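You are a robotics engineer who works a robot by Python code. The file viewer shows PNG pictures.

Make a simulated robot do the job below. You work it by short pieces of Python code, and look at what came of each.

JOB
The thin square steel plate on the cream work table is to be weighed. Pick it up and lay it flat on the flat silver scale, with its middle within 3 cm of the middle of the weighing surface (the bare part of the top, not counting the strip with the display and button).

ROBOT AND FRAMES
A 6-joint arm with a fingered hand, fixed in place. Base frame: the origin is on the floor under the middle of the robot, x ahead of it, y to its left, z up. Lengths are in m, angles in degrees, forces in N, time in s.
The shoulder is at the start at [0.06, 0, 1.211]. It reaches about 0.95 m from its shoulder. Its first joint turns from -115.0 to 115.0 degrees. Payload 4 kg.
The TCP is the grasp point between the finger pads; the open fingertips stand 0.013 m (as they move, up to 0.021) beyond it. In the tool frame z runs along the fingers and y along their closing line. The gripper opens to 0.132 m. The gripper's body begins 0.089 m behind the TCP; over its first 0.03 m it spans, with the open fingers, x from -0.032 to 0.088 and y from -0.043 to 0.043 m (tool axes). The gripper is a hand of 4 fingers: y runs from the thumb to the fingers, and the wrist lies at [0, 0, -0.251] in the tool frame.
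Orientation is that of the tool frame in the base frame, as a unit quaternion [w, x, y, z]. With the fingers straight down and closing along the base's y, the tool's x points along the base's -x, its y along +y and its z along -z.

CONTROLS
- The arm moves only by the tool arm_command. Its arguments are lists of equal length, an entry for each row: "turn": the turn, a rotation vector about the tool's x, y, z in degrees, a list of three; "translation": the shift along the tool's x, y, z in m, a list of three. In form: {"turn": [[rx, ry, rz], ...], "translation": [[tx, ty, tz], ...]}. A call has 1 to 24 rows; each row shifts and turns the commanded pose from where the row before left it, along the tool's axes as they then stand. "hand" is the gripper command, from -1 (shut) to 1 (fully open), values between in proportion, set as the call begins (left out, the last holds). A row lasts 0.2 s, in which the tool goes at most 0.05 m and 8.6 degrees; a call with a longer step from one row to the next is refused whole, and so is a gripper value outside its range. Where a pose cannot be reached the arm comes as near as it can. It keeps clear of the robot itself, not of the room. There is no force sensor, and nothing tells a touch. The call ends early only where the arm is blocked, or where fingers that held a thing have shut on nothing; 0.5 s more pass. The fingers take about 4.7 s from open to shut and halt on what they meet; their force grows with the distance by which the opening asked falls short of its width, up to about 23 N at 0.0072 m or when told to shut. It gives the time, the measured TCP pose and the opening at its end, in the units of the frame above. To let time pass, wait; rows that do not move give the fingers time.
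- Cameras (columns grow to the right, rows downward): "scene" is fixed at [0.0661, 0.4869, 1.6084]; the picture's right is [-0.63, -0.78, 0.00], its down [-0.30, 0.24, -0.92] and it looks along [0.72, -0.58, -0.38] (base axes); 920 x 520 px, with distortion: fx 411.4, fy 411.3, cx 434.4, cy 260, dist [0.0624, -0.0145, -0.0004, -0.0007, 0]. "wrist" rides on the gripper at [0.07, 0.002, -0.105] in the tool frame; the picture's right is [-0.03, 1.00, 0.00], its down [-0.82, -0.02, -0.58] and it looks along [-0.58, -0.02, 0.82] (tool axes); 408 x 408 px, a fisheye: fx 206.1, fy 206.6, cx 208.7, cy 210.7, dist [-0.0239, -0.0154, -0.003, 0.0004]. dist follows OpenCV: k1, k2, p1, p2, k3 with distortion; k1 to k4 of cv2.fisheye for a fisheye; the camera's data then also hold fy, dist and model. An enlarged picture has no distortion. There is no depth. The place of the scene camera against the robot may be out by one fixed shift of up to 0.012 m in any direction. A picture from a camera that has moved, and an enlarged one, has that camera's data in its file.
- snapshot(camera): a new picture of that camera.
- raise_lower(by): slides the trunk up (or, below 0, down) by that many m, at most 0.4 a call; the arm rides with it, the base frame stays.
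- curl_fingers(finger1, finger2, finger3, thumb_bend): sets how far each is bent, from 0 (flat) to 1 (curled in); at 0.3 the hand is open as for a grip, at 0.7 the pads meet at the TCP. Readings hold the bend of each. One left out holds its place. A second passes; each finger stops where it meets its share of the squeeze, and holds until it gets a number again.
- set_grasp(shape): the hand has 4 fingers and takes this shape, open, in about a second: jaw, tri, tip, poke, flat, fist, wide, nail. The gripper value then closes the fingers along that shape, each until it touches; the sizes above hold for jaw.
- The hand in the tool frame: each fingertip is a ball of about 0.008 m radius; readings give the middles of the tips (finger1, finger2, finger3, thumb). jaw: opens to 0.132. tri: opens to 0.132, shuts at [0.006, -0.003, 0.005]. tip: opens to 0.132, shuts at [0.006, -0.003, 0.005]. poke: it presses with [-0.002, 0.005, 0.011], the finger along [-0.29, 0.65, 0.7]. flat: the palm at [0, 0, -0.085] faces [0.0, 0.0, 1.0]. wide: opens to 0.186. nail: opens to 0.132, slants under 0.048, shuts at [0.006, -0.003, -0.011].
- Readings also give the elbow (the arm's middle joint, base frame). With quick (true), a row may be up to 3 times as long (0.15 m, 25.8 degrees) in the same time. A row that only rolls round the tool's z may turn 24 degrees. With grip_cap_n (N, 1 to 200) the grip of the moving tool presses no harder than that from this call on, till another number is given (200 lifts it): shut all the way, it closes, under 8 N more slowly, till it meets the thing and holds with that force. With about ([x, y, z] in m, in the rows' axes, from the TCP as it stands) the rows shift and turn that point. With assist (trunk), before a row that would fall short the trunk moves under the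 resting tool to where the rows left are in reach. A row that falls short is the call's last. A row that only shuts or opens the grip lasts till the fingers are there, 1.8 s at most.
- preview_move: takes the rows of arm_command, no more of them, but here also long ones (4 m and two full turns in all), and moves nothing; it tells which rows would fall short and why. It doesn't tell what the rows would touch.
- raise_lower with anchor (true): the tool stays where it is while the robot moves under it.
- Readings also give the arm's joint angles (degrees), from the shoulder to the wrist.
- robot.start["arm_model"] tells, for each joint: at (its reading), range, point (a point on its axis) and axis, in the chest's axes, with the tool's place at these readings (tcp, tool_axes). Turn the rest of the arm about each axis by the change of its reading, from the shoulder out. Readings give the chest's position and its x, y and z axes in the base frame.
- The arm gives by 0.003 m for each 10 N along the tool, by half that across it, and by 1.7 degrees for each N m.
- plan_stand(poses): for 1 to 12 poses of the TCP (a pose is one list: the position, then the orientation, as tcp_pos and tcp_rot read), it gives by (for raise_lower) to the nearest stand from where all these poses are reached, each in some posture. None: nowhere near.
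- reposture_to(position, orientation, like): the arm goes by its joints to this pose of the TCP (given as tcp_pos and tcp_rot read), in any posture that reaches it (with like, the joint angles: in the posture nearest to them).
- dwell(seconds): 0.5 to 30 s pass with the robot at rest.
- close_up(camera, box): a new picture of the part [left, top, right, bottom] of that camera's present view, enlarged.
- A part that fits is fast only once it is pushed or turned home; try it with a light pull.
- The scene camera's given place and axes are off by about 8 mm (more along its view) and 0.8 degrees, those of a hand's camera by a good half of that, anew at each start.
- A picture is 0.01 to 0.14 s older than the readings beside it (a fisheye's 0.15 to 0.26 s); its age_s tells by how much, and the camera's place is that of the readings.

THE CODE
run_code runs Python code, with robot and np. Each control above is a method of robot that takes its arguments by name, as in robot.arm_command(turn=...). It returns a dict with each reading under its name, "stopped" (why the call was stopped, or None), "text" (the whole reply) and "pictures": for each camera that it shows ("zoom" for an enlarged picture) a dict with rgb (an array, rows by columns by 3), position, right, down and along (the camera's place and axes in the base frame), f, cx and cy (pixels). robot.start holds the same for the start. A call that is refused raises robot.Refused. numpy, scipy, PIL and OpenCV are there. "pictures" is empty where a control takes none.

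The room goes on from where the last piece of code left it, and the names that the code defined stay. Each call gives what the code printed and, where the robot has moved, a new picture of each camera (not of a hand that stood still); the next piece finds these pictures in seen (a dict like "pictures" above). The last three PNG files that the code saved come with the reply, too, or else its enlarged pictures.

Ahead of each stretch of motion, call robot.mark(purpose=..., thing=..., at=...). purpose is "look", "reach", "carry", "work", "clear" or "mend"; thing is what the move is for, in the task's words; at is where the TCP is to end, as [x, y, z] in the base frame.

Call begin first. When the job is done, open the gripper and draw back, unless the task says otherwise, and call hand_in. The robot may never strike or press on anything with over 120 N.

Request:
begin()

```text
The code runs in /workdir/runs/start0.
time: 0.0
tcp_pos: [0.482, 0.0257, 1.1882]
tcp_rot: [0.0, 0.0, 1.0, -0.001]
width: 0.132
shape: jaw
bend: [0.3, 0.3, 0.3, 0.3]
fingertips: [[0.0179, 0.0741, 0.0047], [-0.018, 0.0739, 0.005], [-0.0177, -0.0736, 0.0043], [0.0173, -0.0741, 0.0049]]
joint angles: [-3.5, 17.3, 0.0, 105.8, 0.0, 56.9, -86.4]
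elbow: [0.211, 0.0084, 1.5746]
trunk travel left (down, up): [-0.918, 0.072]
chest position: [-0.0006, -0.0007, 1.2109]
chest axes: [[1.0, -0.0002, 0.0], [0.0002, 1.0, 0.0], [0.0, 0.0, 1.0]]
at 0 s; pictures: scene, wrist
```

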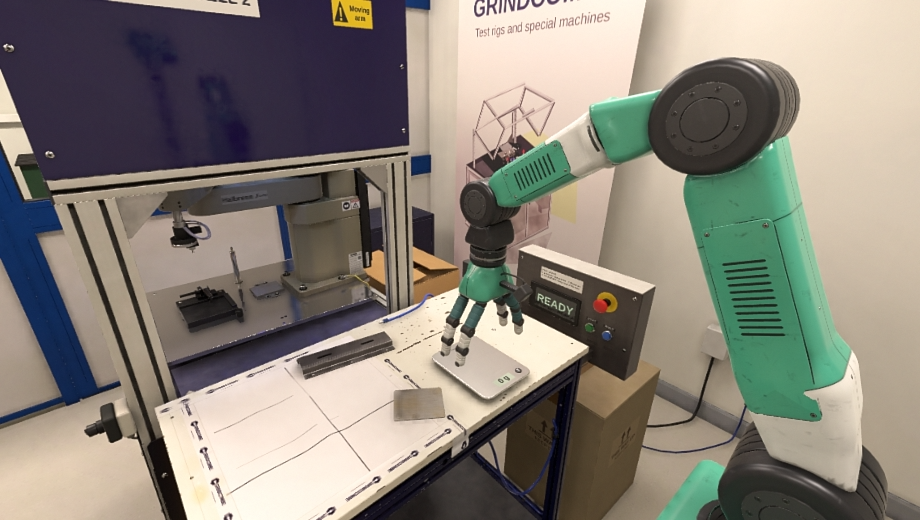

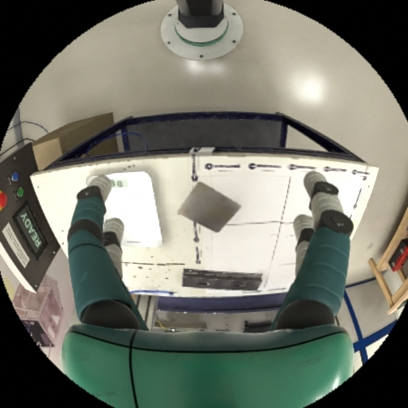

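```python
print({k:v for k,v in robot.start.items() if k not in('pictures',)})
for c,p in robot.start['pictures'].items():
    print(c,{k:(v if k!='rgb' else v.shape) for k,v in p.items()})
z1=robot.close_up(camera='scene',box=[370,360,470,440])
z2=robot.close_up(camera='scene',box=[420,320,550,420])
z3=robot.close_up(camera='wrist',box=[165,165,255,255])
for z in (z1,z2,z3):
    print({k:(v if k!='rgb' else v.shape) for k,v in z['pictures']['zoom'].items()})
```

```text
{'stopped': None, 'text': 'time: 0.0\ntcp_pos: [0.482, 0.0257, 1.1882]\ntcp_rot: [0.0, 0.0, 1.0, -0.001]\nwidth: 0.132\nshape: jaw\nbend: [0.3, 0.3, 0.3, 0.3]\nfingertips: [[0.0179, 0.0741, 0.0047], [-0.018, 0.0739, 0.005], [-0.0177, -0.0736, 0.0043], [0.0173, -0.0741, 0.0049]]\njoint angles: [-3.5, 17.3, 0.0, 105.8, 0.0, 56.9, -86.4]\nelbow: [0.211, 0.0084, 1.5746]\ntrunk travel left (down, up): [-0.918, 0.072]\nchest position: [-0.0006, -0.0007, 1.2109]\nchest axes: [[1.0, -0.0002, 0.0], [0.0002, 1.0, 0.0], [0.0, 0.0, 1.0]]', 'time': 0.0, 'tcp_pos': [0.482, 0.0257, 1.1882], 'tcp_rot': [0.0, 0.0, 1.0, -0.001], 'width': 0.132, 'shape': 'jaw', 'bend': [0.3, 0.3, 0.3, 0.3], 'fingertips': [[0.0179, 0.0741, 0.0047], [-0.018, 0.0739, 0.005], [-0.0177, -0.0736, 0.0043], [0.0173, -0.0741, 0.0049]], 'joint angles': [-3.5, 17.3, 0.0, 105.8, 0.0, 56.9, -86.4], 'elbow': [0.211, 0.0084, 1.5746], 'trunk travel left (down, up)': [-0.918, 0.072], 'chest position': [-0.0006, -0.0007, 1.2109], 'chest axes': [[1.0, -0.0002, 0.0], [0.0002, 1.0, 0.0], [0.0, 0.0, 1.0]], 'arm_model': {'at': [-3.55, 17.33, 0.0, 105.8, -0.01, 56.86, -86.42], 'range': [[-112.0, 112.0], [-18.0, 155.0], [0.0, 0.0], [2.0, 147.0], [-164.0, 164.0], [-115.0, 115.0], [-172.0, 172.0]], 'point': [[0.06, 0.0, -0.1], [0.06, 0.0, 0.0], [0.0948, 0.0022, 0.1116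], [0.2114, 0.0094, 0.361], [0.3121, 0.0156, 0.3397], [0.4826, 0.0262, 0.2282], [0.4826, 0.0262, 0.1582]], 'axis': [[0.0, 0.0, -1.0], [-0.0619, 0.9981, 0.0], [0.0, 0.0, 0.0], [-0.0619, 0.9981, 0.0], [0.8358, 0.0518, -0.5466], [-0.062, 0.9981, -0.0001], [0.0, -0.0001, -1.0]], 'slides': [False, False, False, False, False, False, False], 'tcp': [0.4826, 0.0262, -0.0232], 'tool_axes': [[-1.0, 0.0004, 0.0], [0.0004, 1.0, -0.0001], [0.0, -0.0001, -1.0]]}}
scene {'position': array([0.0661, 0.4869, 1.6084]), 'right': array([-0.6317, -0.7752,  0.    ]), 'down': array([-0.2982,  0.243 , -0.923 ]), 'along': array([ 0.7155, -0.5831, -0.3847]), 'f': 411.4, 'cx': 434.4, 'cy': 260.0, 'fy': 411.3, 'dist': array([ 0.0624, -0.0145, -0.0004, -0.0007,  0.    ]), 'model': 'radial', 'age_s': 0.058, 'rgb': (520, 920, 3)}
wrist {'position': array([0.4121, 0.0285, 1.2929]), 'right': array([ 2.660e-02,  9.997e-01, -7.000e-04]), 'down': array([ 0.8163, -0.0213,  0.5771]), 'along': array([ 0.5769, -0.016 , -0.8166]), 'f': 206.1, 'cx': 208.7, 'cy': 210.7, 'fy': 206.6, 'dist': array([-0.0239, -0.0154, -0.003 ,  0.0004]), 'model': 'fisheye', 'age_s': 0.231, 'rgb': (408, 408, 3)}
{'position': array([0.0661, 0.4869, 1.6084]), 'right': array([-0.6317, -0.7752,  0.    ]), 'down': array([-0.2982,  0.243 , -0.923 ]), 'along': array([ 0.7155, -0.5831, -0.3847]), 'f': 2709.0, 'cx': 554.1, 'cy': -655.4, 'age_s': 0.058, 'rgb': (518, 920, 3)}
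{'position': array([0.0661, 0.4869, 1.6084]), 'right': array([-0.6317, -0.7752,  0.    ]), 'down': array([-0.2982,  0.243 , -0.923 ]), 'along': array([ 0.7155, -0.5831, -0.3847]), 'f': 2151.7, 'cx': 196.7, 'cy': -312.3, 'age_s': 0.058, 'rgb': (518, 920, 3)}
{'position': array([0.4121, 0.0285, 1.2929]), 'right': array([ 2.660e-02,  9.997e-01, -7.000e-04]), 'down': array([ 0.8163, -0.0213,  0.5771]), 'along': array([ 0.5769, -0.016 , -0.8166]), 'f': 901.2, 'cx': 197.8, 'cy': 207.1, 'age_s': 0.231, 'rgb': (408, 408, 3)}
at 0 s; pictures: 002_zoom.png, 003_zoom.png, 004_zoom.png
```

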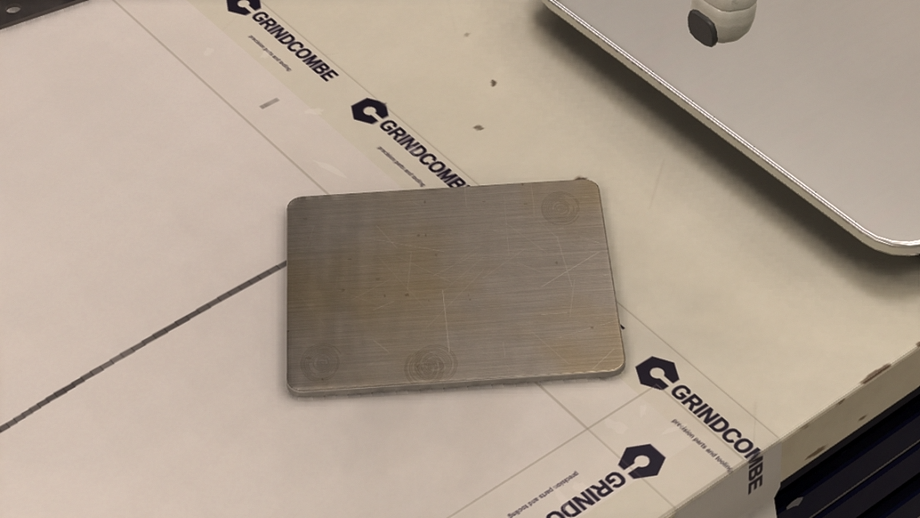

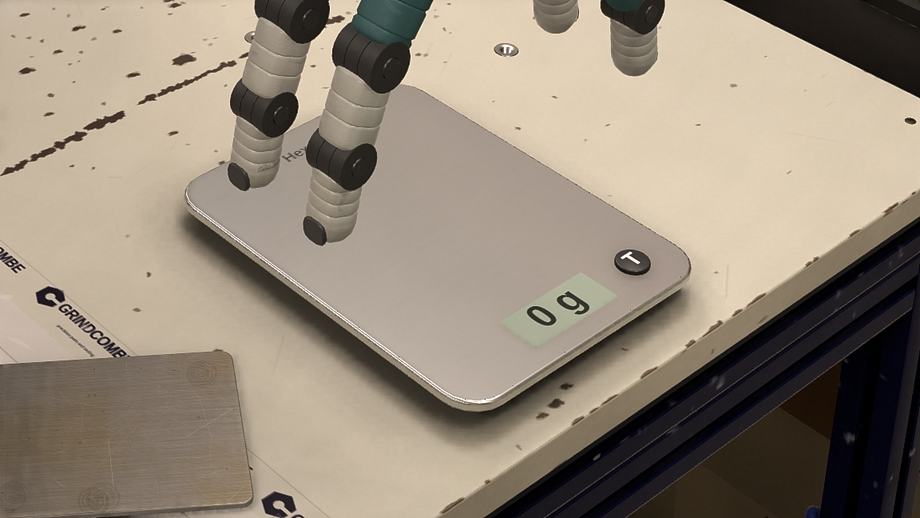

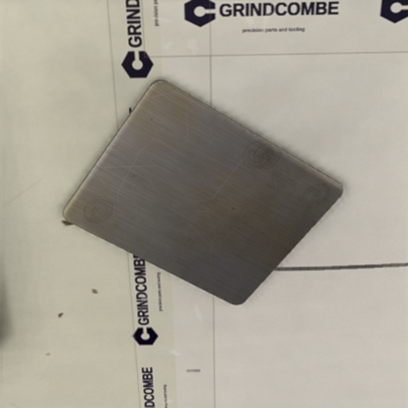

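```python
import cv2
from PIL import Image
from scipy.spatial.transform import Rotation as Rot
def ray(p,u,v):
    K=np.array([[p['f'],0,p['cx']],[0,p.get('fy',p['f']),p['cy']],[0,0,1.]])
    pt=np.array([[[u,v]]],float)
    if p.get('model')=='fisheye': x,y=cv2.fisheye.undistortPoints(pt,K,np.array(p['dist'],float))[0,0]
    elif p.get('model')=='radial': x,y=cv2.undistortPoints(pt,K,np.array(p['dist'],float))[0,0]
    else: x,y=(u-p['cx'])/p['f'],(v-p['cy'])/p['f']
    d=x*p['right']+y*p['down']+p['along']
    return np.array(p['position']),d/np.linalg.norm(d)
def tri(*rs):
    A=np.zeros((3,3));b=np.zeros(3)
    for o,d in rs:
        M=np.eye(3)-np.outer(d,d);A+=M;b+=M@o
    X=np.linalg.solve(A,b)
    return X,[np.linalg.norm(np.cross(X-o,d)) for o,d in rs]
def onz(p,u,v,z):
    o,d=ray(p,u,v);return o+d*(z-o[2])/d[2]
np.set_printoptions(precision=4,suppress=True)
S1=z1['pictures']['zoom'];S2=z2['pictures']['zoom'];W1=z3['pictures']['zoom']
pairs=[((287,197),(240,308)),((597,179),(58,215)),((627,372),(158,76)),((286,392),(347,186)),((560,207),(97,208)),((430,364),(262,157)),((657,373),(137,64)),((641,461),(200,11)),((369,111),(146,334)),((478,127),(94,291)),((493,83),(66,306))]
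P=[]
for a,b in pairs:
    X,e=tri(ray(S1,*a),ray(W1,*b));P.append(X);print(X,np.round(e,4))
for i in range(4):print(np.linalg.norm(P[i]-P[(i+1)%4]))
z4=robot.close_up(camera='wrist',box=[85,160,185,260])
z5=robot.close_up(camera='scene',box=[385,400,455,430])
z6=robot.close_up(camera='wrist',box=[140,120,280,260])
```

```text
[0.7628 0.0442 0.9102] [0.0075 0.0075]
[ 0.689  -0.0492  0.9183] [0.0079 0.0079]
[0.6074 0.007  0.9204] [0.006 0.006]
[0.6792 0.0999 0.9114] [0.0075 0.0075]
[ 0.6858 -0.0286  0.9179] [0.0081 0.0081]
[0.6564 0.0555 0.9156] [0.0064 0.0064]
[ 0.602  -0.0023  0.9184] [0.0061 0.0061]
[0.5768 0.0273 0.9175] [0.0056 0.0056]
[ 0.7861 -0.0111  0.907 ] [0.0086 0.0086]
[ 0.7491 -0.0377  0.9097] [0.0082 0.0082]
[ 0.7572 -0.0533  0.9161] [0.0104 0.0104]
0.11922723578387866
0.09917099203342734
0.1177961393112332
0.10048869667436316
at 0 s; pictures: 005_zoom.png, 006_zoom.png, 007_zoom.png
```

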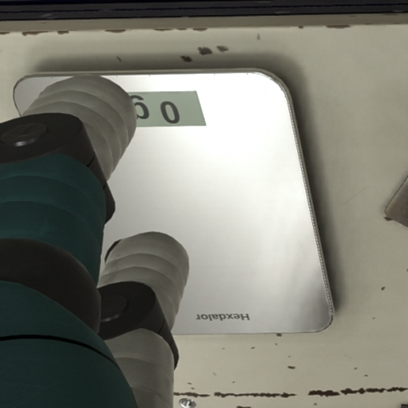

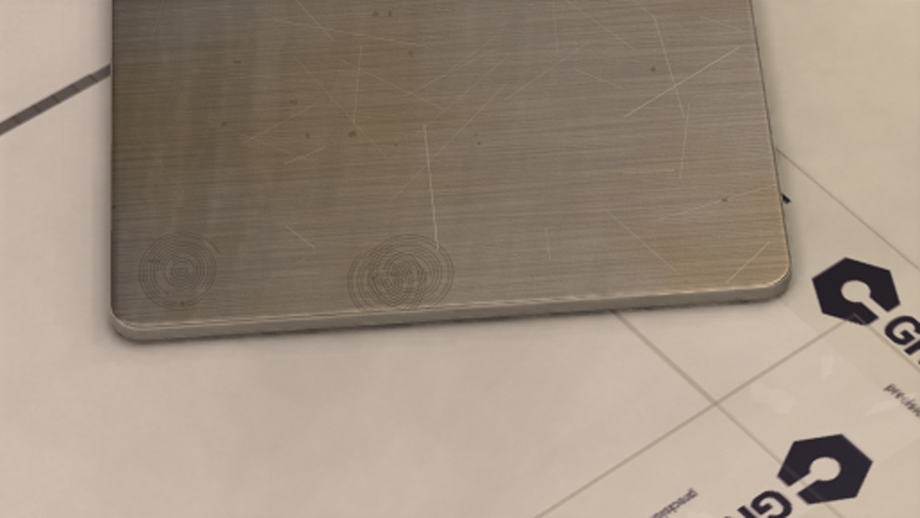

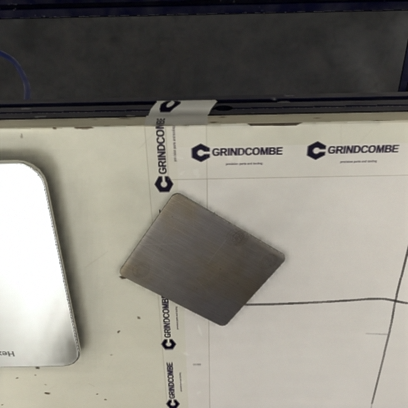

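```python
z7=robot.close_up(camera='scene',box=[430,290,540,375])
z8=robot.close_up(camera='scene',box=[435,335,475,372])
z9=robot.close_up(camera='wrist',box=[280,160,360,250])
for z in (z5,z7,z8,z9):
    print({k:(v if k!='rgb' else v.shape) for k,v in z['pictures']['zoom'].items()})
```

```text
{'position': array([0.0661, 0.4869, 1.6084]), 'right': array([-0.6317, -0.7752,  0.    ]), 'down': array([-0.2982,  0.243 , -0.923 ]), 'along': array([ 0.7155, -0.5831, -0.3847]), 'f': 5448.8, 'cx': 648.2, 'cy': -1777.1, 'age_s': 0.058, 'rgb': (518, 920, 3)}
{'position': array([0.0661, 0.4869, 1.6084]), 'right': array([-0.6317, -0.7752,  0.    ]), 'down': array([-0.2982,  0.243 , -0.923 ]), 'along': array([ 0.7155, -0.5831, -0.3847]), 'f': 2515.1, 'cx': 151.8, 'cy': -182.8, 'age_s': 0.058, 'rgb': (518, 920, 3)}
{'position': array([0.0661, 0.4869, 1.6084]), 'right': array([-0.6317, -0.7752,  0.    ]), 'down': array([-0.2982,  0.243 , -0.923 ]), 'along': array([ 0.7155, -0.5831, -0.3847]), 'f': 5805.9, 'cx': 169.2, 'cy': -1056.7, 'age_s': 0.058, 'rgb': (518, 920, 3)}
{'position': array([0.4121, 0.0285, 1.2929]), 'right': array([ 0.0266,  0.9997, -0.0007]), 'down': array([ 0.8163, -0.0213,  0.5771]), 'along': array([ 0.5769, -0.016 , -0.8166]), 'f': 682.6, 'cx': -247.3, 'cy': 229.6, 'age_s': 0.231, 'rgb': (408, 408, 3)}
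at 0 s; pictures: 008_zoom.png, 009_zoom.png, 010_zoom.png
```

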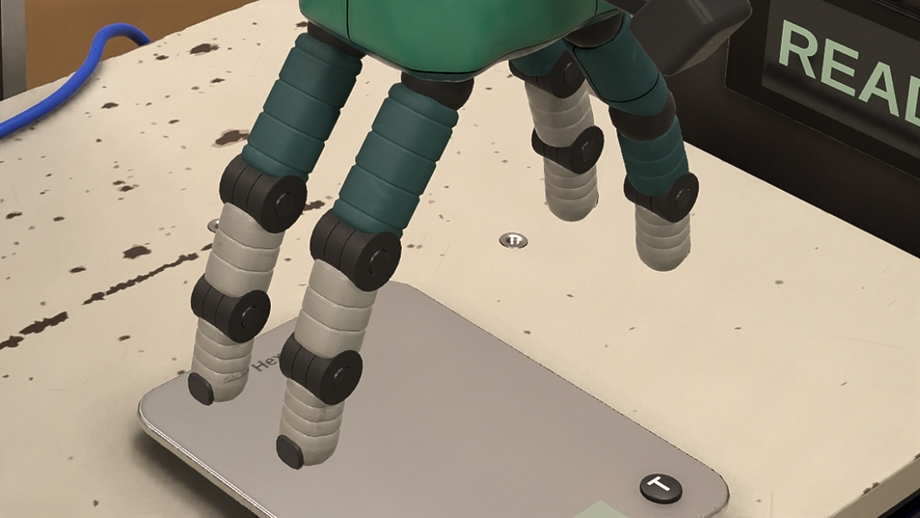

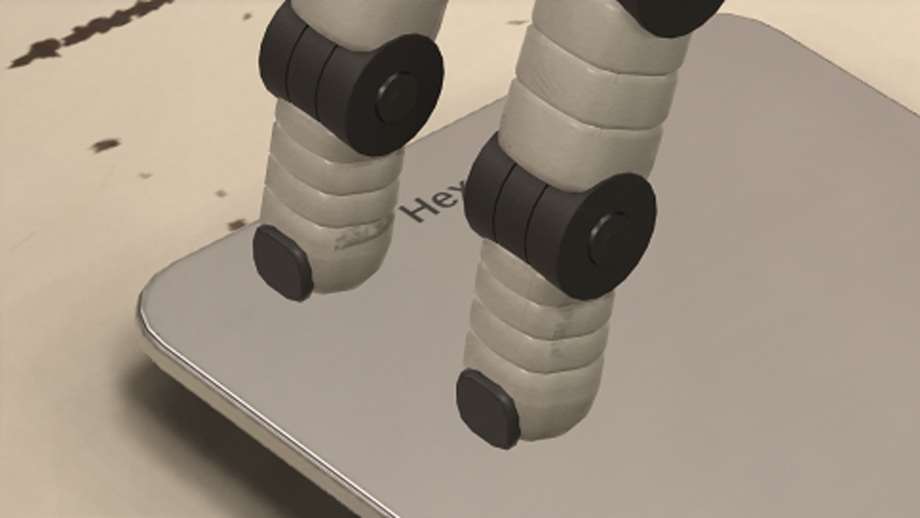

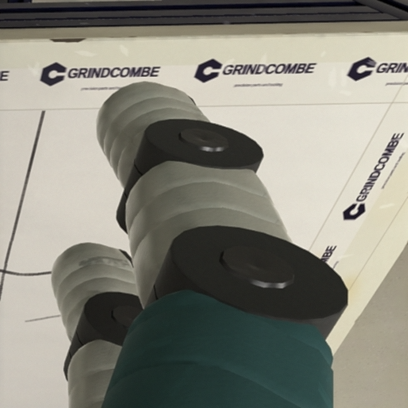

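```python
def proj(p,X):
    X=np.atleast_2d(X)-p['position']
    c=np.stack([X@p['right'],X@p['down'],X@p['along']],1)
    K=np.array([[p['f'],0,p['cx']],[0,p.get('fy',p['f']),p['cy']],[0,0,1.]])
    if p.get('model')=='fisheye': return cv2.fisheye.projectPoints(c[None],np.zeros(3),np.zeros(3),K,np.array(p['dist'],float))[0][0]
    if p.get('model')=='radial': return cv2.projectPoints(c,np.zeros(3),np.zeros(3),K,np.array(p['dist'],float))[0][:,0]
    return np.stack([p['f']*c[:,0]/c[:,2]+p['cx'],p['f']*c[:,1]/c[:,2]+p['cy']],1)
def Rq(q): return Rot.from_quat([q[1],q[2],q[3],q[0]]).as_matrix()
def qR(R):
    q=Rot.from_matrix(R).as_quat();return [float(q[3]),float(q[0]),float(q[1]),float(q[2])]
st=robot.start
tips=np.array(st['tcp_pos'])+np.array(st['fingertips'])@Rq(st['tcp_rot']).T
print(proj(z7['pictures']['zoom'],tips));print(proj(z8['pictures']['zoom'],tips));print(proj(z9['pictures']['zoom'],tips));print(proj(z4['pictures']['zoom'],tips))
Sz=[robot.close_up(camera='scene',box=[x,y,x+160,y+90])['pictures']['zoom'] for x in (160,300,440) for y in (290,360,430)]
Wz=[robot.close_up(camera='wrist',box=[x,y,x+90,y+90])['pictures']['zoom'] for x in (20,90,150,220,290) for y in (140,215)]
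def ortho(pics,z,x0=0.5,x1=1.1,y0=-0.5,y1=0.6,res=0.00075):
    xs=np.arange(x1,x0,-res);ys=np.arange(y1,y0,-res)
    Y,X=np.meshgrid(ys,xs);G=np.stack([X.ravel(),Y.ravel(),np.full(X.size,z)],1)
    out=np.zeros(X.shape+(3,),np.uint8);best=np.zeros(X.shape)
    for p in pics:
        uv=proj(p,G).reshape(X.shape+(2,)).astype(np.float32)
        h,w=p['rgb'].shape[:2]
        sc=np.minimum(np.minimum(uv[...,0],w-1-uv[...,0]),np.minimum(uv[...,1],h-1-uv[...,1]))
        sc=np.where(((G-p['position'])@p['along']).reshape(X.shape)>0,sc,-1)
        im=cv2.remap(p['rgb'],uv[...,0],uv[...,1],cv2.INTER_LINEAR)
        m=sc>best;out[m]=im[m];best=np.maximum(best,sc)
    return out
oS=ortho(Sz,0.912);oW=ortho(Wz,0.912)
Image.fromarray(oS).save('oS.png');Image.fromarray(oW).save('oW.png')
```

```text
[[333.4175 487.2688]
 [245.7602 424.8059]
 [602.3335 241.2842]
 [691.2272 290.8794]]
[[ 588.4489  490.0983]
 [ 386.0994  345.9078]
 [1209.2192  -77.7367]
 [1414.423    36.7496]]
[[ 172.2976  100.9949]
 [ 112.8531  263.1502]
 [-606.3391  279.6682]
 [-672.879   124.693 ]]
[[905.9673  78.3268]
 [846.5837 240.3158]
 [128.1291 256.8168]
 [ 61.6574 102.0006]]
at 0 s; pictures: oS.png, oW.png
```

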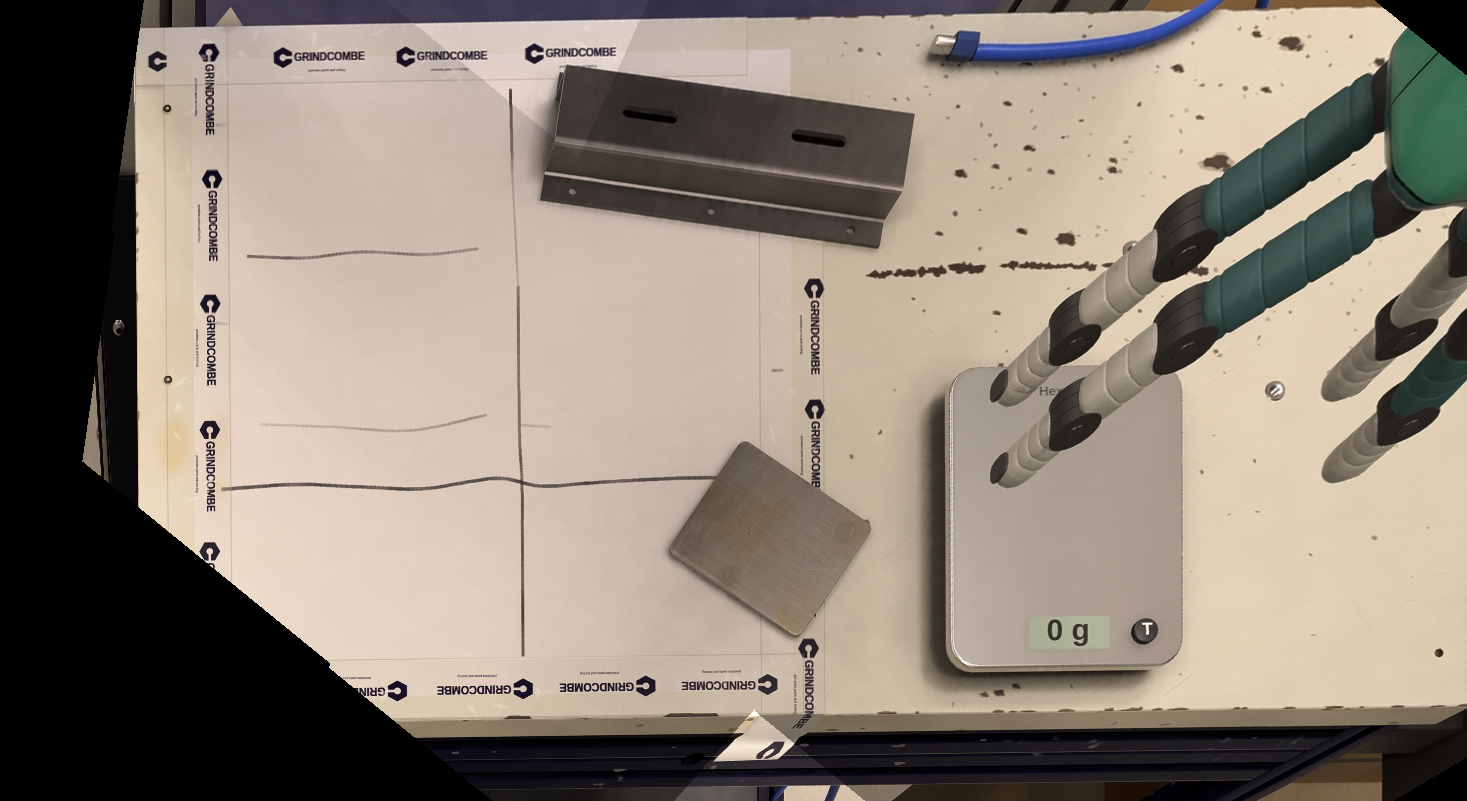

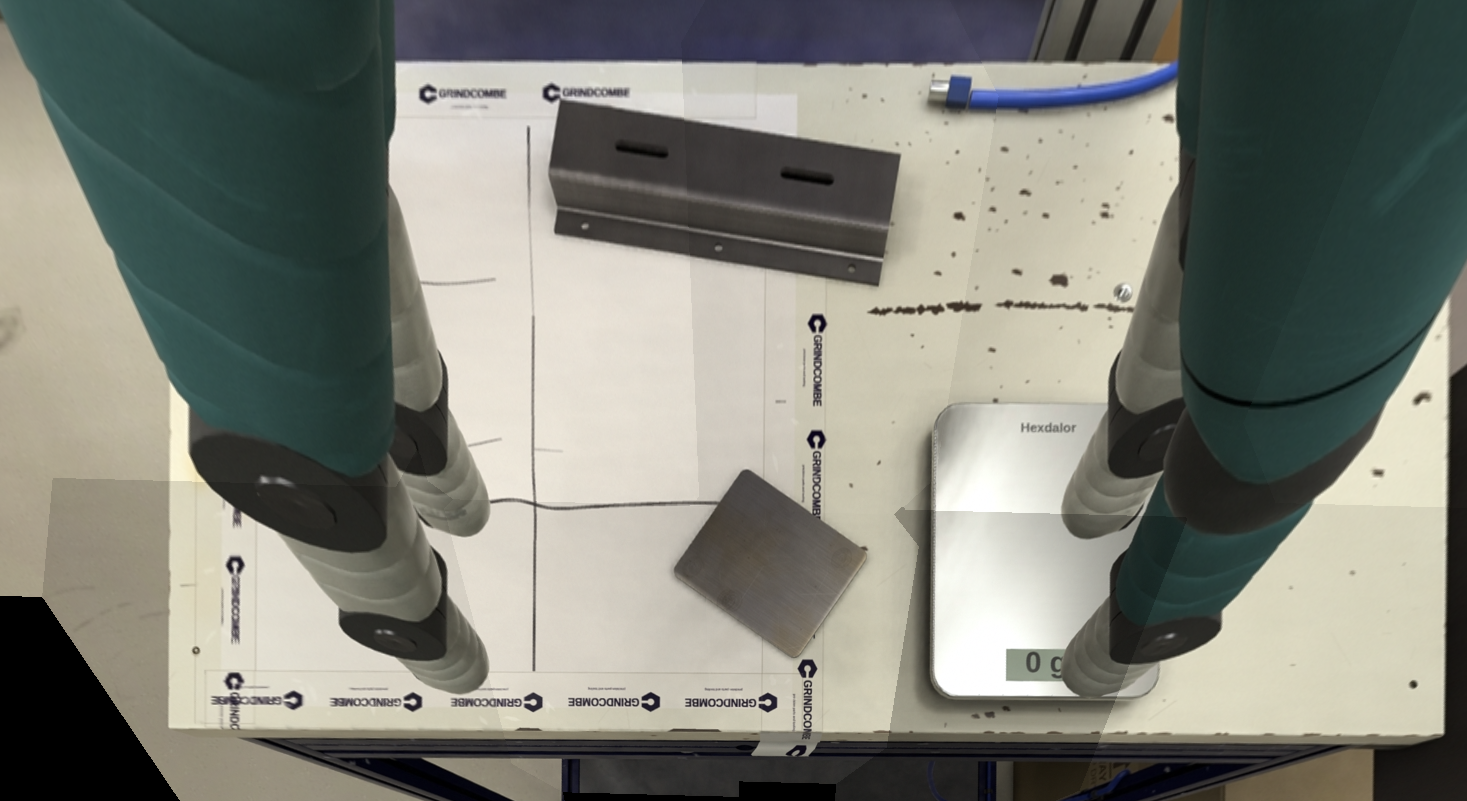

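```python
from scipy.optimize import least_squares
m=[((814,288),(817,323)),((814,409),(816,439)),((808,648),(807,669)),((767,684),(767,702)),((645,685),(650,702)),((523,688),(533,702)),((397,690),(413,701)),((406,56),(429,93)),((535,53),(552,92)),((1066,238),(1059,280)),((961,173),(959,216)),((1029,148),(1025,192)),((1439,652),(1413,684)),((521,483),(534,504)),((209,551),(235,565)),((851,456),(851,485)),((880,432),(879,463)),((996,313),(992,350)),((1015,678),(1006,701)),((986,694),(978,716)),((1115,170),(1105,215)),((861,54),(864,96))]
def g2w(u,v,z=0.912): return np.array([1.1-v*0.00075,0.6-u*0.00075,z])
H,_=cv2.findHomography(np.array([a for a,b in m],float),np.array([b for a,b in m],float))
print(np.round(cv2.perspectiveTransform(np.array([[a for a,b in m]],float),H)[0]-np.array([b for a,b in m]),1).T)
gS=cv2.GaussianBlur(cv2.warpPerspective(cv2.cvtColor(oS,cv2.COLOR_RGB2GRAY),H,oW.shape[1::-1]),(0,0),0.7);gW=cv2.cvtColor(oW,cv2.COLOR_RGB2GRAY)
def sub(r):
    _,mx,_,(x,y)=cv2.minMaxLoc(r)
    if 0<x<r.shape[1]-1 and 0<y<r.shape[0]-1:
        return x+0.5*(r[y,x-1]-r[y,x+1])/(r[y,x-1]-2*r[y,x]+r[y,x+1]),y+0.5*(r[y-1,x]-r[y+1,x])/(r[y-1,x]-2*r[y,x]+r[y+1,x]),mx
    return x,y,0
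S0=robot.start['pictures']['scene'];W0=robot.start['pictures']['wrist']
obs=[]
for a,(u,v) in m:
    r=cv2.matchTemplate(gS[v-17:v+18,u-17:u+18],gW[v-12:v+13,u-12:u+13],cv2.TM_CCOEFF_NORMED)
    x,y,mx=sub(r)
    a2=cv2.perspectiveTransform(np.array([[[u+x-5,v+y-5]]],float),np.linalg.inv(H))[0,0]
    if mx>0.8:
        dS=g2w(*a2)-S0['position'];dW=g2w(u,v)-W0['position'];obs.append((dS/np.linalg.norm(dS),dW/np.linalg.norm(dW)))
print(len(obs))
Z=lambda z:z['pictures']['zoom']
tS=[ray(Z(z8),537,375)[1],ray(Z(z8),328,230)[1],ray(Z(z7),571,193)[1],ray(Z(z7),663,243)[1]]
tW=[ray(Z(z9),147,125)[1],ray(Z(z9),90,278)[1],ray(Z(z4),150,268)[1],ray(Z(z4),87,122)[1]]
def res(x):
    RS=Rot.from_rotvec(x[3:6]).as_matrix();RW=Rot.from_rotvec(x[9:12]).as_matrix()
    pS=S0['position']+x[:3];pW=W0['position']+x[6:9];z=x[12];r=[]
    for a,b in obs:
        a=RS@a;b=RW@b
        r+=list(((pS+a*(z-pS[2])/a[2])-(pW+b*(z-pW[2])/b[2]))[:2]/0.0004)
    for t,a,b in zip(tips,tS,tW):
        r+=list(np.cross(t-pS,RS@a)/0.0012)+list(np.cross(t-pW,RW@b)/0.0012)
    r+=list(x[:3]/0.01)+list(x[3:6]/np.radians(.6))+list(x[6:9]/0.004)+list(x[9:12]/np.radians(.35))
    return np.array(r)
sol=least_squares(res,np.r_[np.zeros(12),0.912]);x=sol.x
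sd=np.sqrt(np.diag(np.linalg.inv(sol.jac.T@sol.jac)))
print(x[:3],np.degrees(x[3:6]),x[6:9],np.degrees(x[9:12]),x[12]);print(sd);print(np.round(sol.fun,1))
```

```text
[[-0.1 -0.4  0.3  0.6  0.6  0.7 -0.  -0.4  0.2  0.   0.  -0.5 -0.1  0.
  -0.4 -0.4 -0.4 -0.9 -0.5 -0.5  1.7  0.4]
 [-0.3  0.  -0.3  0.6 -0.7 -0.1  0.5 -0.4  0.  -0.9 -1.2 -0.   0.3  0.8
  -0.5 -0.1 -0.7 -0.   0.4  0.3 -0.4  2.7]]
20
[-0.0043  0.0045 -0.0045] [ 0.3082  0.3671 -0.7498] [-0.0061 -0.0005  0.0046] [0.2144 0.1756 0.1961] 0.9013029609494445
[0.0038 0.0034 0.003  0.0012 0.0011 0.0041 0.0007 0.0008 0.0009 0.001
 0.0013 0.004  0.0028]
[ 0.2  0.2  0.3 -0.1  0.1 -0.2  0.  -0.2  0.2 -0.4  0.  -0.1 -0.   0.4
 -0.2 -0.3 -0.9 -0.2 -0.4 -0.2  0.8  0.2 -0.5 -0.3  0.2  0.3  0.2  0.6
 -0.1  0.3  0.2  0.2 -0.4 -0.3 -0.2 -0.2 -0.6 -0.3  1.3  0.6 -0.1  0.6
 -0.7  0.1 -0.2 -0.1 -0.1 -0.1 -0.  -0.3 -0.6 -0.6  0.  -0.3  0.4  0.6
 -0.2  0.7  0.1  0.4 -0.5  0.2 -0.1  0.2 -0.4  0.5 -0.4  0.5  0.6 -1.2
 -1.5 -0.1  1.2  0.6  0.5  0.6]
at 0 s; pictures: none, as the robot has not moved
```

```python
R0=Rq(st['tcp_rot'])
cal=x.copy()
def cS(p):
    q=dict(p);R=Rot.from_rotvec(cal[3:6]).as_matrix();q['position']=p['position']+cal[:3]
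    for k in('right','down','along'):q[k]=R@p[k]
    return q
C0=np.stack([W0['right'],W0['down'],W0['along']],1)
def cW(p):
    q=dict(p);C=np.stack([p['right'],p['down'],p['along']],1);T=C@C0.T
    R=T@Rot.from_rotvec(cal[9:12]).as_matrix()@T.T;q['position']=p['position']+T@cal[6:9]
    for k in('right','down','along'):q[k]=R@p[k]
    return q
P=[]
for a,b in pairs:
    X,e=tri(ray(cS(S1),*a),ray(cW(W1),*b));P.append(X);print(X,np.round(e,4))
zt=cal[12]
PC=np.array([onz(cS(S1),*a,zt+0.004) for a,b in pairs[:4]]);print(PC,PC.mean(0))
for i in range(4):
    d=PC[(i+1)%4]-PC[i];print(np.linalg.norm(d),np.degrees(np.arctan2(d[1],d[0])))
# thickness
p5=cS(Z(z5));B=onz(p5,450,321,zt)
print([ (t,proj(p5,B+[0,0,t])[0]) for t in(0.002,0.003,0.004,0.005)])
# scale
for a,b in [((502,321),(205,125)),((536,350),(197,91))]:
    print(tri(ray(cS(S2),*a),ray(cW(Z(z4)),*b)))
Image.fromarray(ortho([cS(p) for p in Sz],zt,0.5,0.9,-0.35,0.2,0.0004)).save('oS.png')
Image.fromarray(Z(z5)['rgb'][250:360,600:820]).resize((1100,550),Image.BICUBIC).save('edge.png')
Image.fromarray(robot.close_up(camera='scene',box=[340,380,600,520])['pictures']['zoom']['rgb']).save('under.png')
```

```text
[0.7524 0.0453 0.9056] [0.0003 0.0003]
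[ 0.686  -0.0525  0.9037] [0.0002 0.0002]
[0.6037 0.0051 0.9046] [0.0003 0.0003]
[0.6712 0.1015 0.9044] [0.0006 0.0006]
[ 0.6819 -0.031   0.9044] [0.0006 0.0006]
[0.65   0.0561 0.9057] [0.0005 0.0005]
[ 0.5988 -0.0048  0.9014] [0.0001 0.0001]
[0.5723 0.0262 0.9018] [0.0001 0.0001]
[ 0.7754 -0.0103  0.9021] [0.0003 0.0003]
[ 0.7417 -0.0384  0.9011] [0. 0.]
[ 0.7501 -0.0544  0.9071] [0.002 0.002]
[[ 0.7523  0.0452  0.9053]
 [ 0.6847 -0.0513  0.9053]
 [ 0.6027  0.0056  0.9053]
 [ 0.6712  0.1019  0.9053]] [0.6777 0.0254 0.9053]
0.11783213996159733 -125.02535656491177
0.09977475848319585 145.2416597791392
0.11816037386914749 54.58523310924599
0.09897070339114171 -34.94461204118093
[(0.002, array([450.0319, 312.119 ])), (0.003, array([449.9488, 307.6593])), (0.004, array([449.8656, 303.1959])), (0.005, array([449.7824, 298.7288]))]
(array([ 0.602 , -0.15  ,  0.9232]), [np.float64(0.0006235293450406232), np.float64(0.0006235293450404853)])
(array([ 0.5811, -0.1508,  0.919 ]), [np.float64(0.0007017497641836505), np.float64(0.0007017497641836041)])
at 0 s; pictures: oS.png, edge.png, under.png
```

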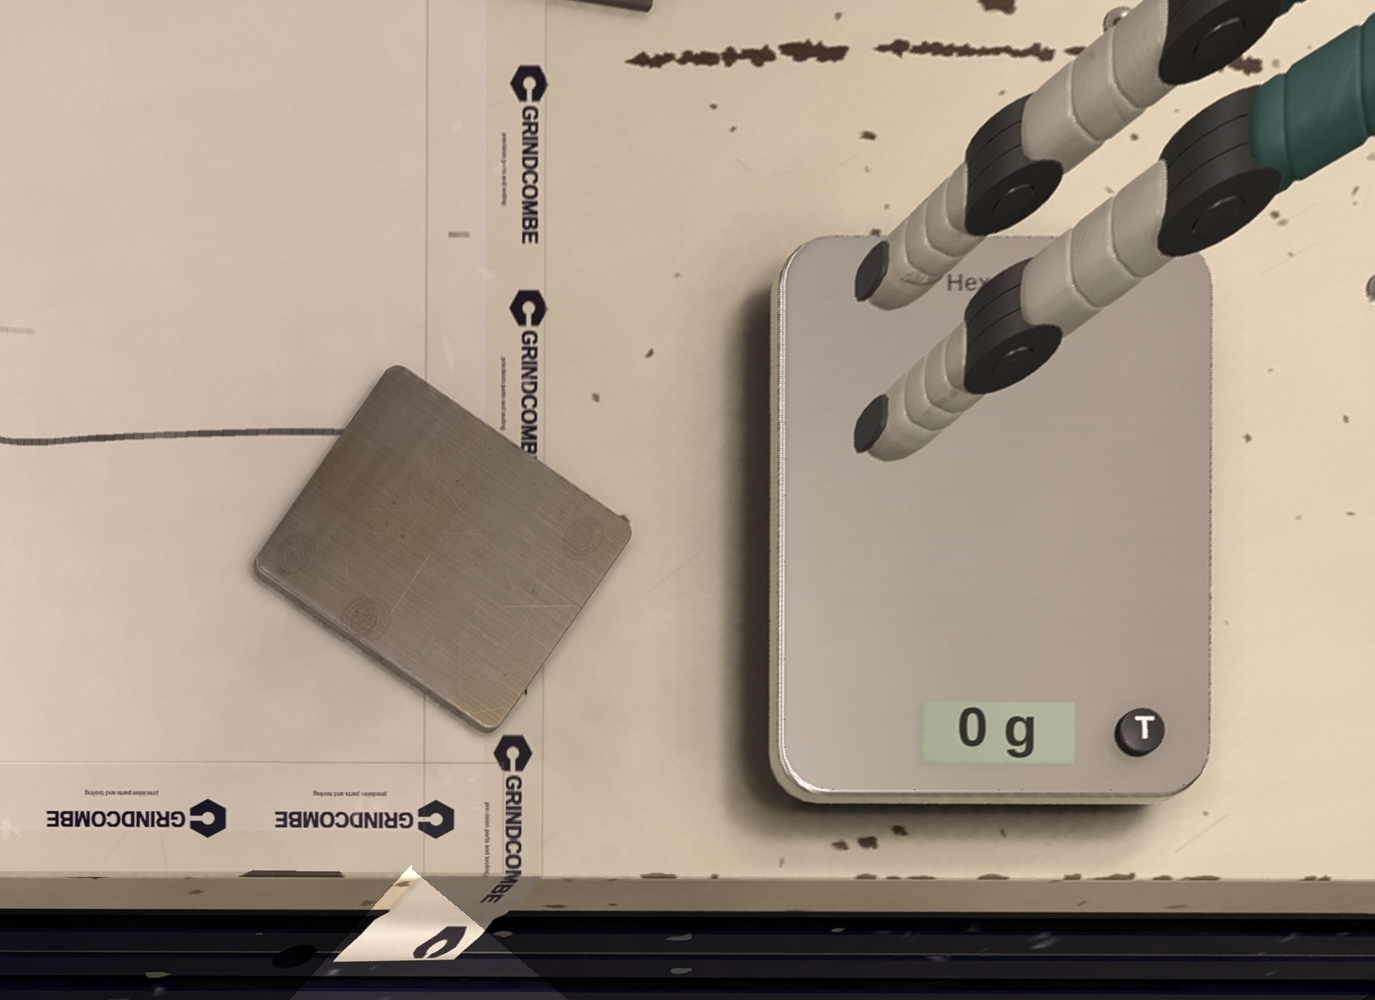

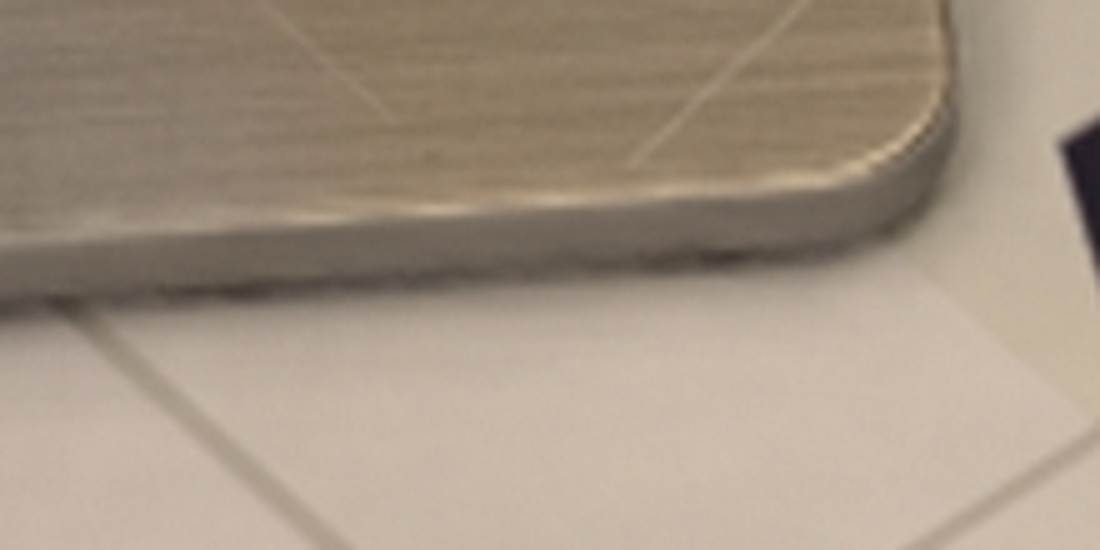

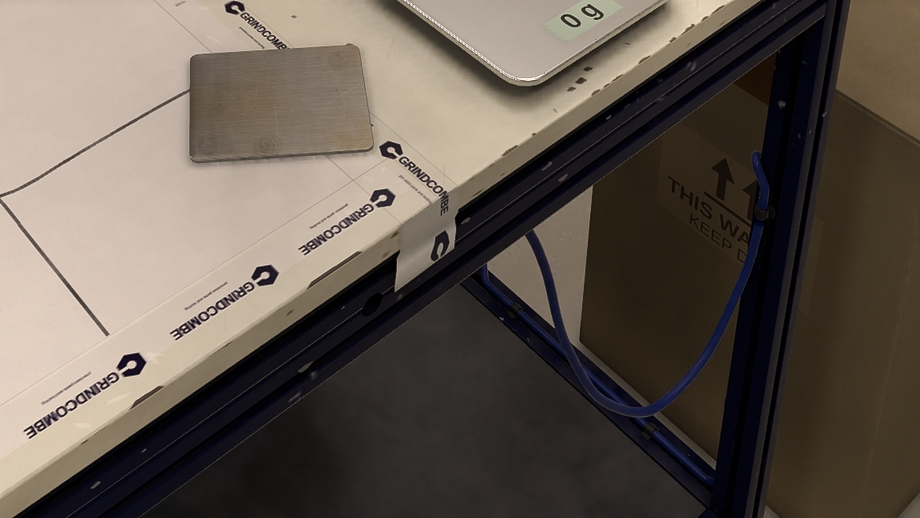

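```python
RD=np.diag([-1.,1,-1])
def Ry(yaw): return Rot.from_euler('z',yaw,degrees=True).as_matrix()@RD
cmd=[np.array(st['tcp_pos'],float),Rq(st['tcp_rot'])]
def rows(poses):
    p,R=cmd;T=[];U=[]
    for p2,R2 in poses:
        T.append([float(v) for v in R.T@(p2-p)]);U.append([float(v) for v in Rot.from_matrix(R.T@R2).as_rotvec(degrees=True)]);p,R=p2,R2
    return dict(turn=U,translation=T)
def show(r):
    R=Rq(r['tcp_rot']);print('stopped',r['stopped'],'t',r['time'],'tcp',r['tcp_pos'],'cmd',cmd[0],'rot err',Rot.from_matrix(R@cmd[1].T).as_rotvec(degrees=True),'w',r['width'])
    print(r['fingertips']);print(np.array(r['tcp_pos'])+np.array(r['fingertips'])@R.T)
def go(poses,**kw):
    global last
    last=robot.arm_command(**rows(poses),**kw);cmd[0],cmd[1]=np.array(poses[-1][0]),poses[-1][1];show(last);return last
def ease(n):
    t=np.arange(1,n+1)/n;return t*t*(3-2*t)
def bez(ps,s):
    ps=[np.array(p,float) for p in ps]
    while len(ps)>1: ps=[a+(b-a)*s for a,b in zip(ps,ps[1:])]
    return ps[0]
yaw0=54.9;ax=np.array([np.cos(np.radians(yaw0)),np.sin(np.radians(yaw0)),0])
G=PC.mean(0)-0.033*ax;hov=np.array([G[0],G[1],0.95])
path=[(bez([cmd[0],[G[0],G[1],1.08],hov],s),Ry(yaw0*s)) for s in ease(12)]
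pv=robot.preview_move(**rows(path));print(pv['text'])
robot.mark(purpose='reach',thing='thin square steel plate',at=[float(G[0]),float(G[1]),0.92])
r1=go(path,hand=0.66)
print(r1['text'])
```

```text
every row is in reach
fingertips at the last pose, as now bent (base frame): [[0.589, 0.027, 0.945], [0.609, 0.056, 0.945], [0.731, -0.029, 0.945], [0.71, -0.058, 0.945]]
stopped None t 3.0 tcp [0.66, -0.0009, 0.9499] cmd [ 0.6588 -0.0016  0.95  ] rot err [ 0.362  -0.1995 -0.2318] w 0.1068
[[0.0179, 0.0617, 0.0049], [-0.0178, 0.061, 0.0053], [-0.0176, -0.0622, 0.0048], [0.0186, -0.063, 0.0058]]
[[ 0.5993  0.0202  0.9449]
 [ 0.6205  0.0489  0.9448]
 [ 0.7209 -0.0225  0.9452]
 [ 0.7007 -0.0525  0.9439]]
time: 3.0
tcp_pos: [0.66, -0.0009, 0.9499]
tcp_rot: [0.003, -0.459, 0.888, 0.002]
width: 0.1068
shape: jaw
bend: [0.37, 0.37, 0.37, 0.38]
fingertips: [[0.0179, 0.0617, 0.0049], [-0.0178, 0.061, 0.0053], [-0.0176, -0.0622, 0.0048], [0.0186, -0.063, 0.0058]]
joint angles: [0.2, 59.1, 0.0, 73.8, 0.5, 47.0, -145.3]
elbow: [0.4141, -0.001, 1.3782]
joints allow a turn about the tool's z of: [310.0, -20.0]
trunk travel left (down, up): [-0.918, 0.072]
chest position: [-0.0007, -0.0007, 1.2109]
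chest axes: [[1.0, 0.0, 0.0001], [0.0, 1.0, 0.0], [-0.0001, 0.0, 1.0]]
at 3 s; pictures: scene, wrist
```

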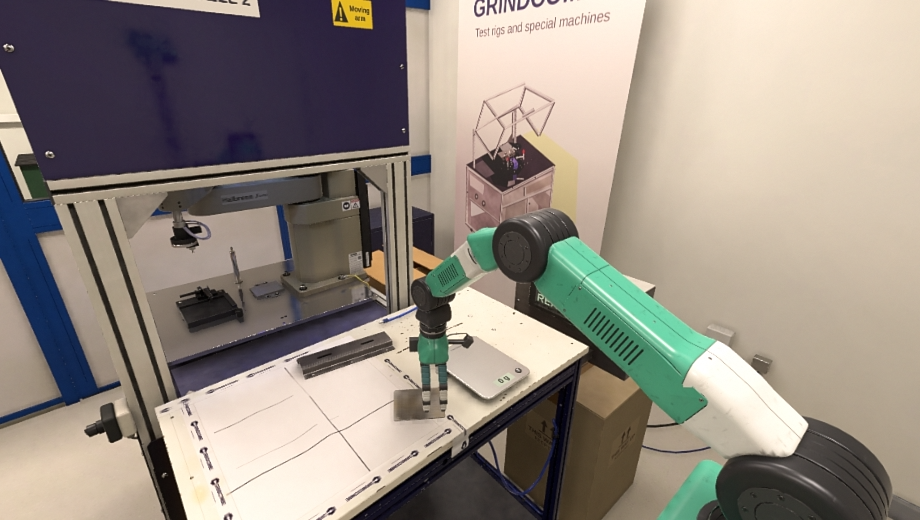

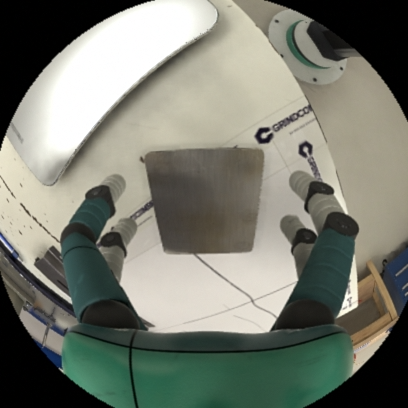

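```python
Wb=seen['wrist']
Wz2=[robot.close_up(camera='wrist',box=[x,y,x+110,y+110])['pictures']['zoom'] for x in (60,150,240) for y in (50,140,225)]
reg=(0.52,0.86,-0.15,0.2,0.0004)
a=ortho([cS(p) for p in Sz],zt,*reg);b=ortho([cW(p) for p in Wz2],zt,*reg)
Image.fromarray(np.hstack([a,b])).save('cmp.png')
Image.fromarray((a//2+b//2)).save('mix.png')
za=robot.close_up(camera='scene',box=[390,378,470,423]);Image.fromarray(Z(za)['rgb']).save('za.png')
tips1=np.array(r1['tcp_pos'])+np.array(r1['fingertips'])@Rq(r1['tcp_rot']).T
print(proj(cS(Z(za)),tips1))
```

```text
[[595.0392 337.3271]
 [409.6949 346.023 ]
 [375.9232 -65.7839]
 [542.6475 -72.0053]]
at 3 s; pictures: cmp.png, mix.png, za.png
```

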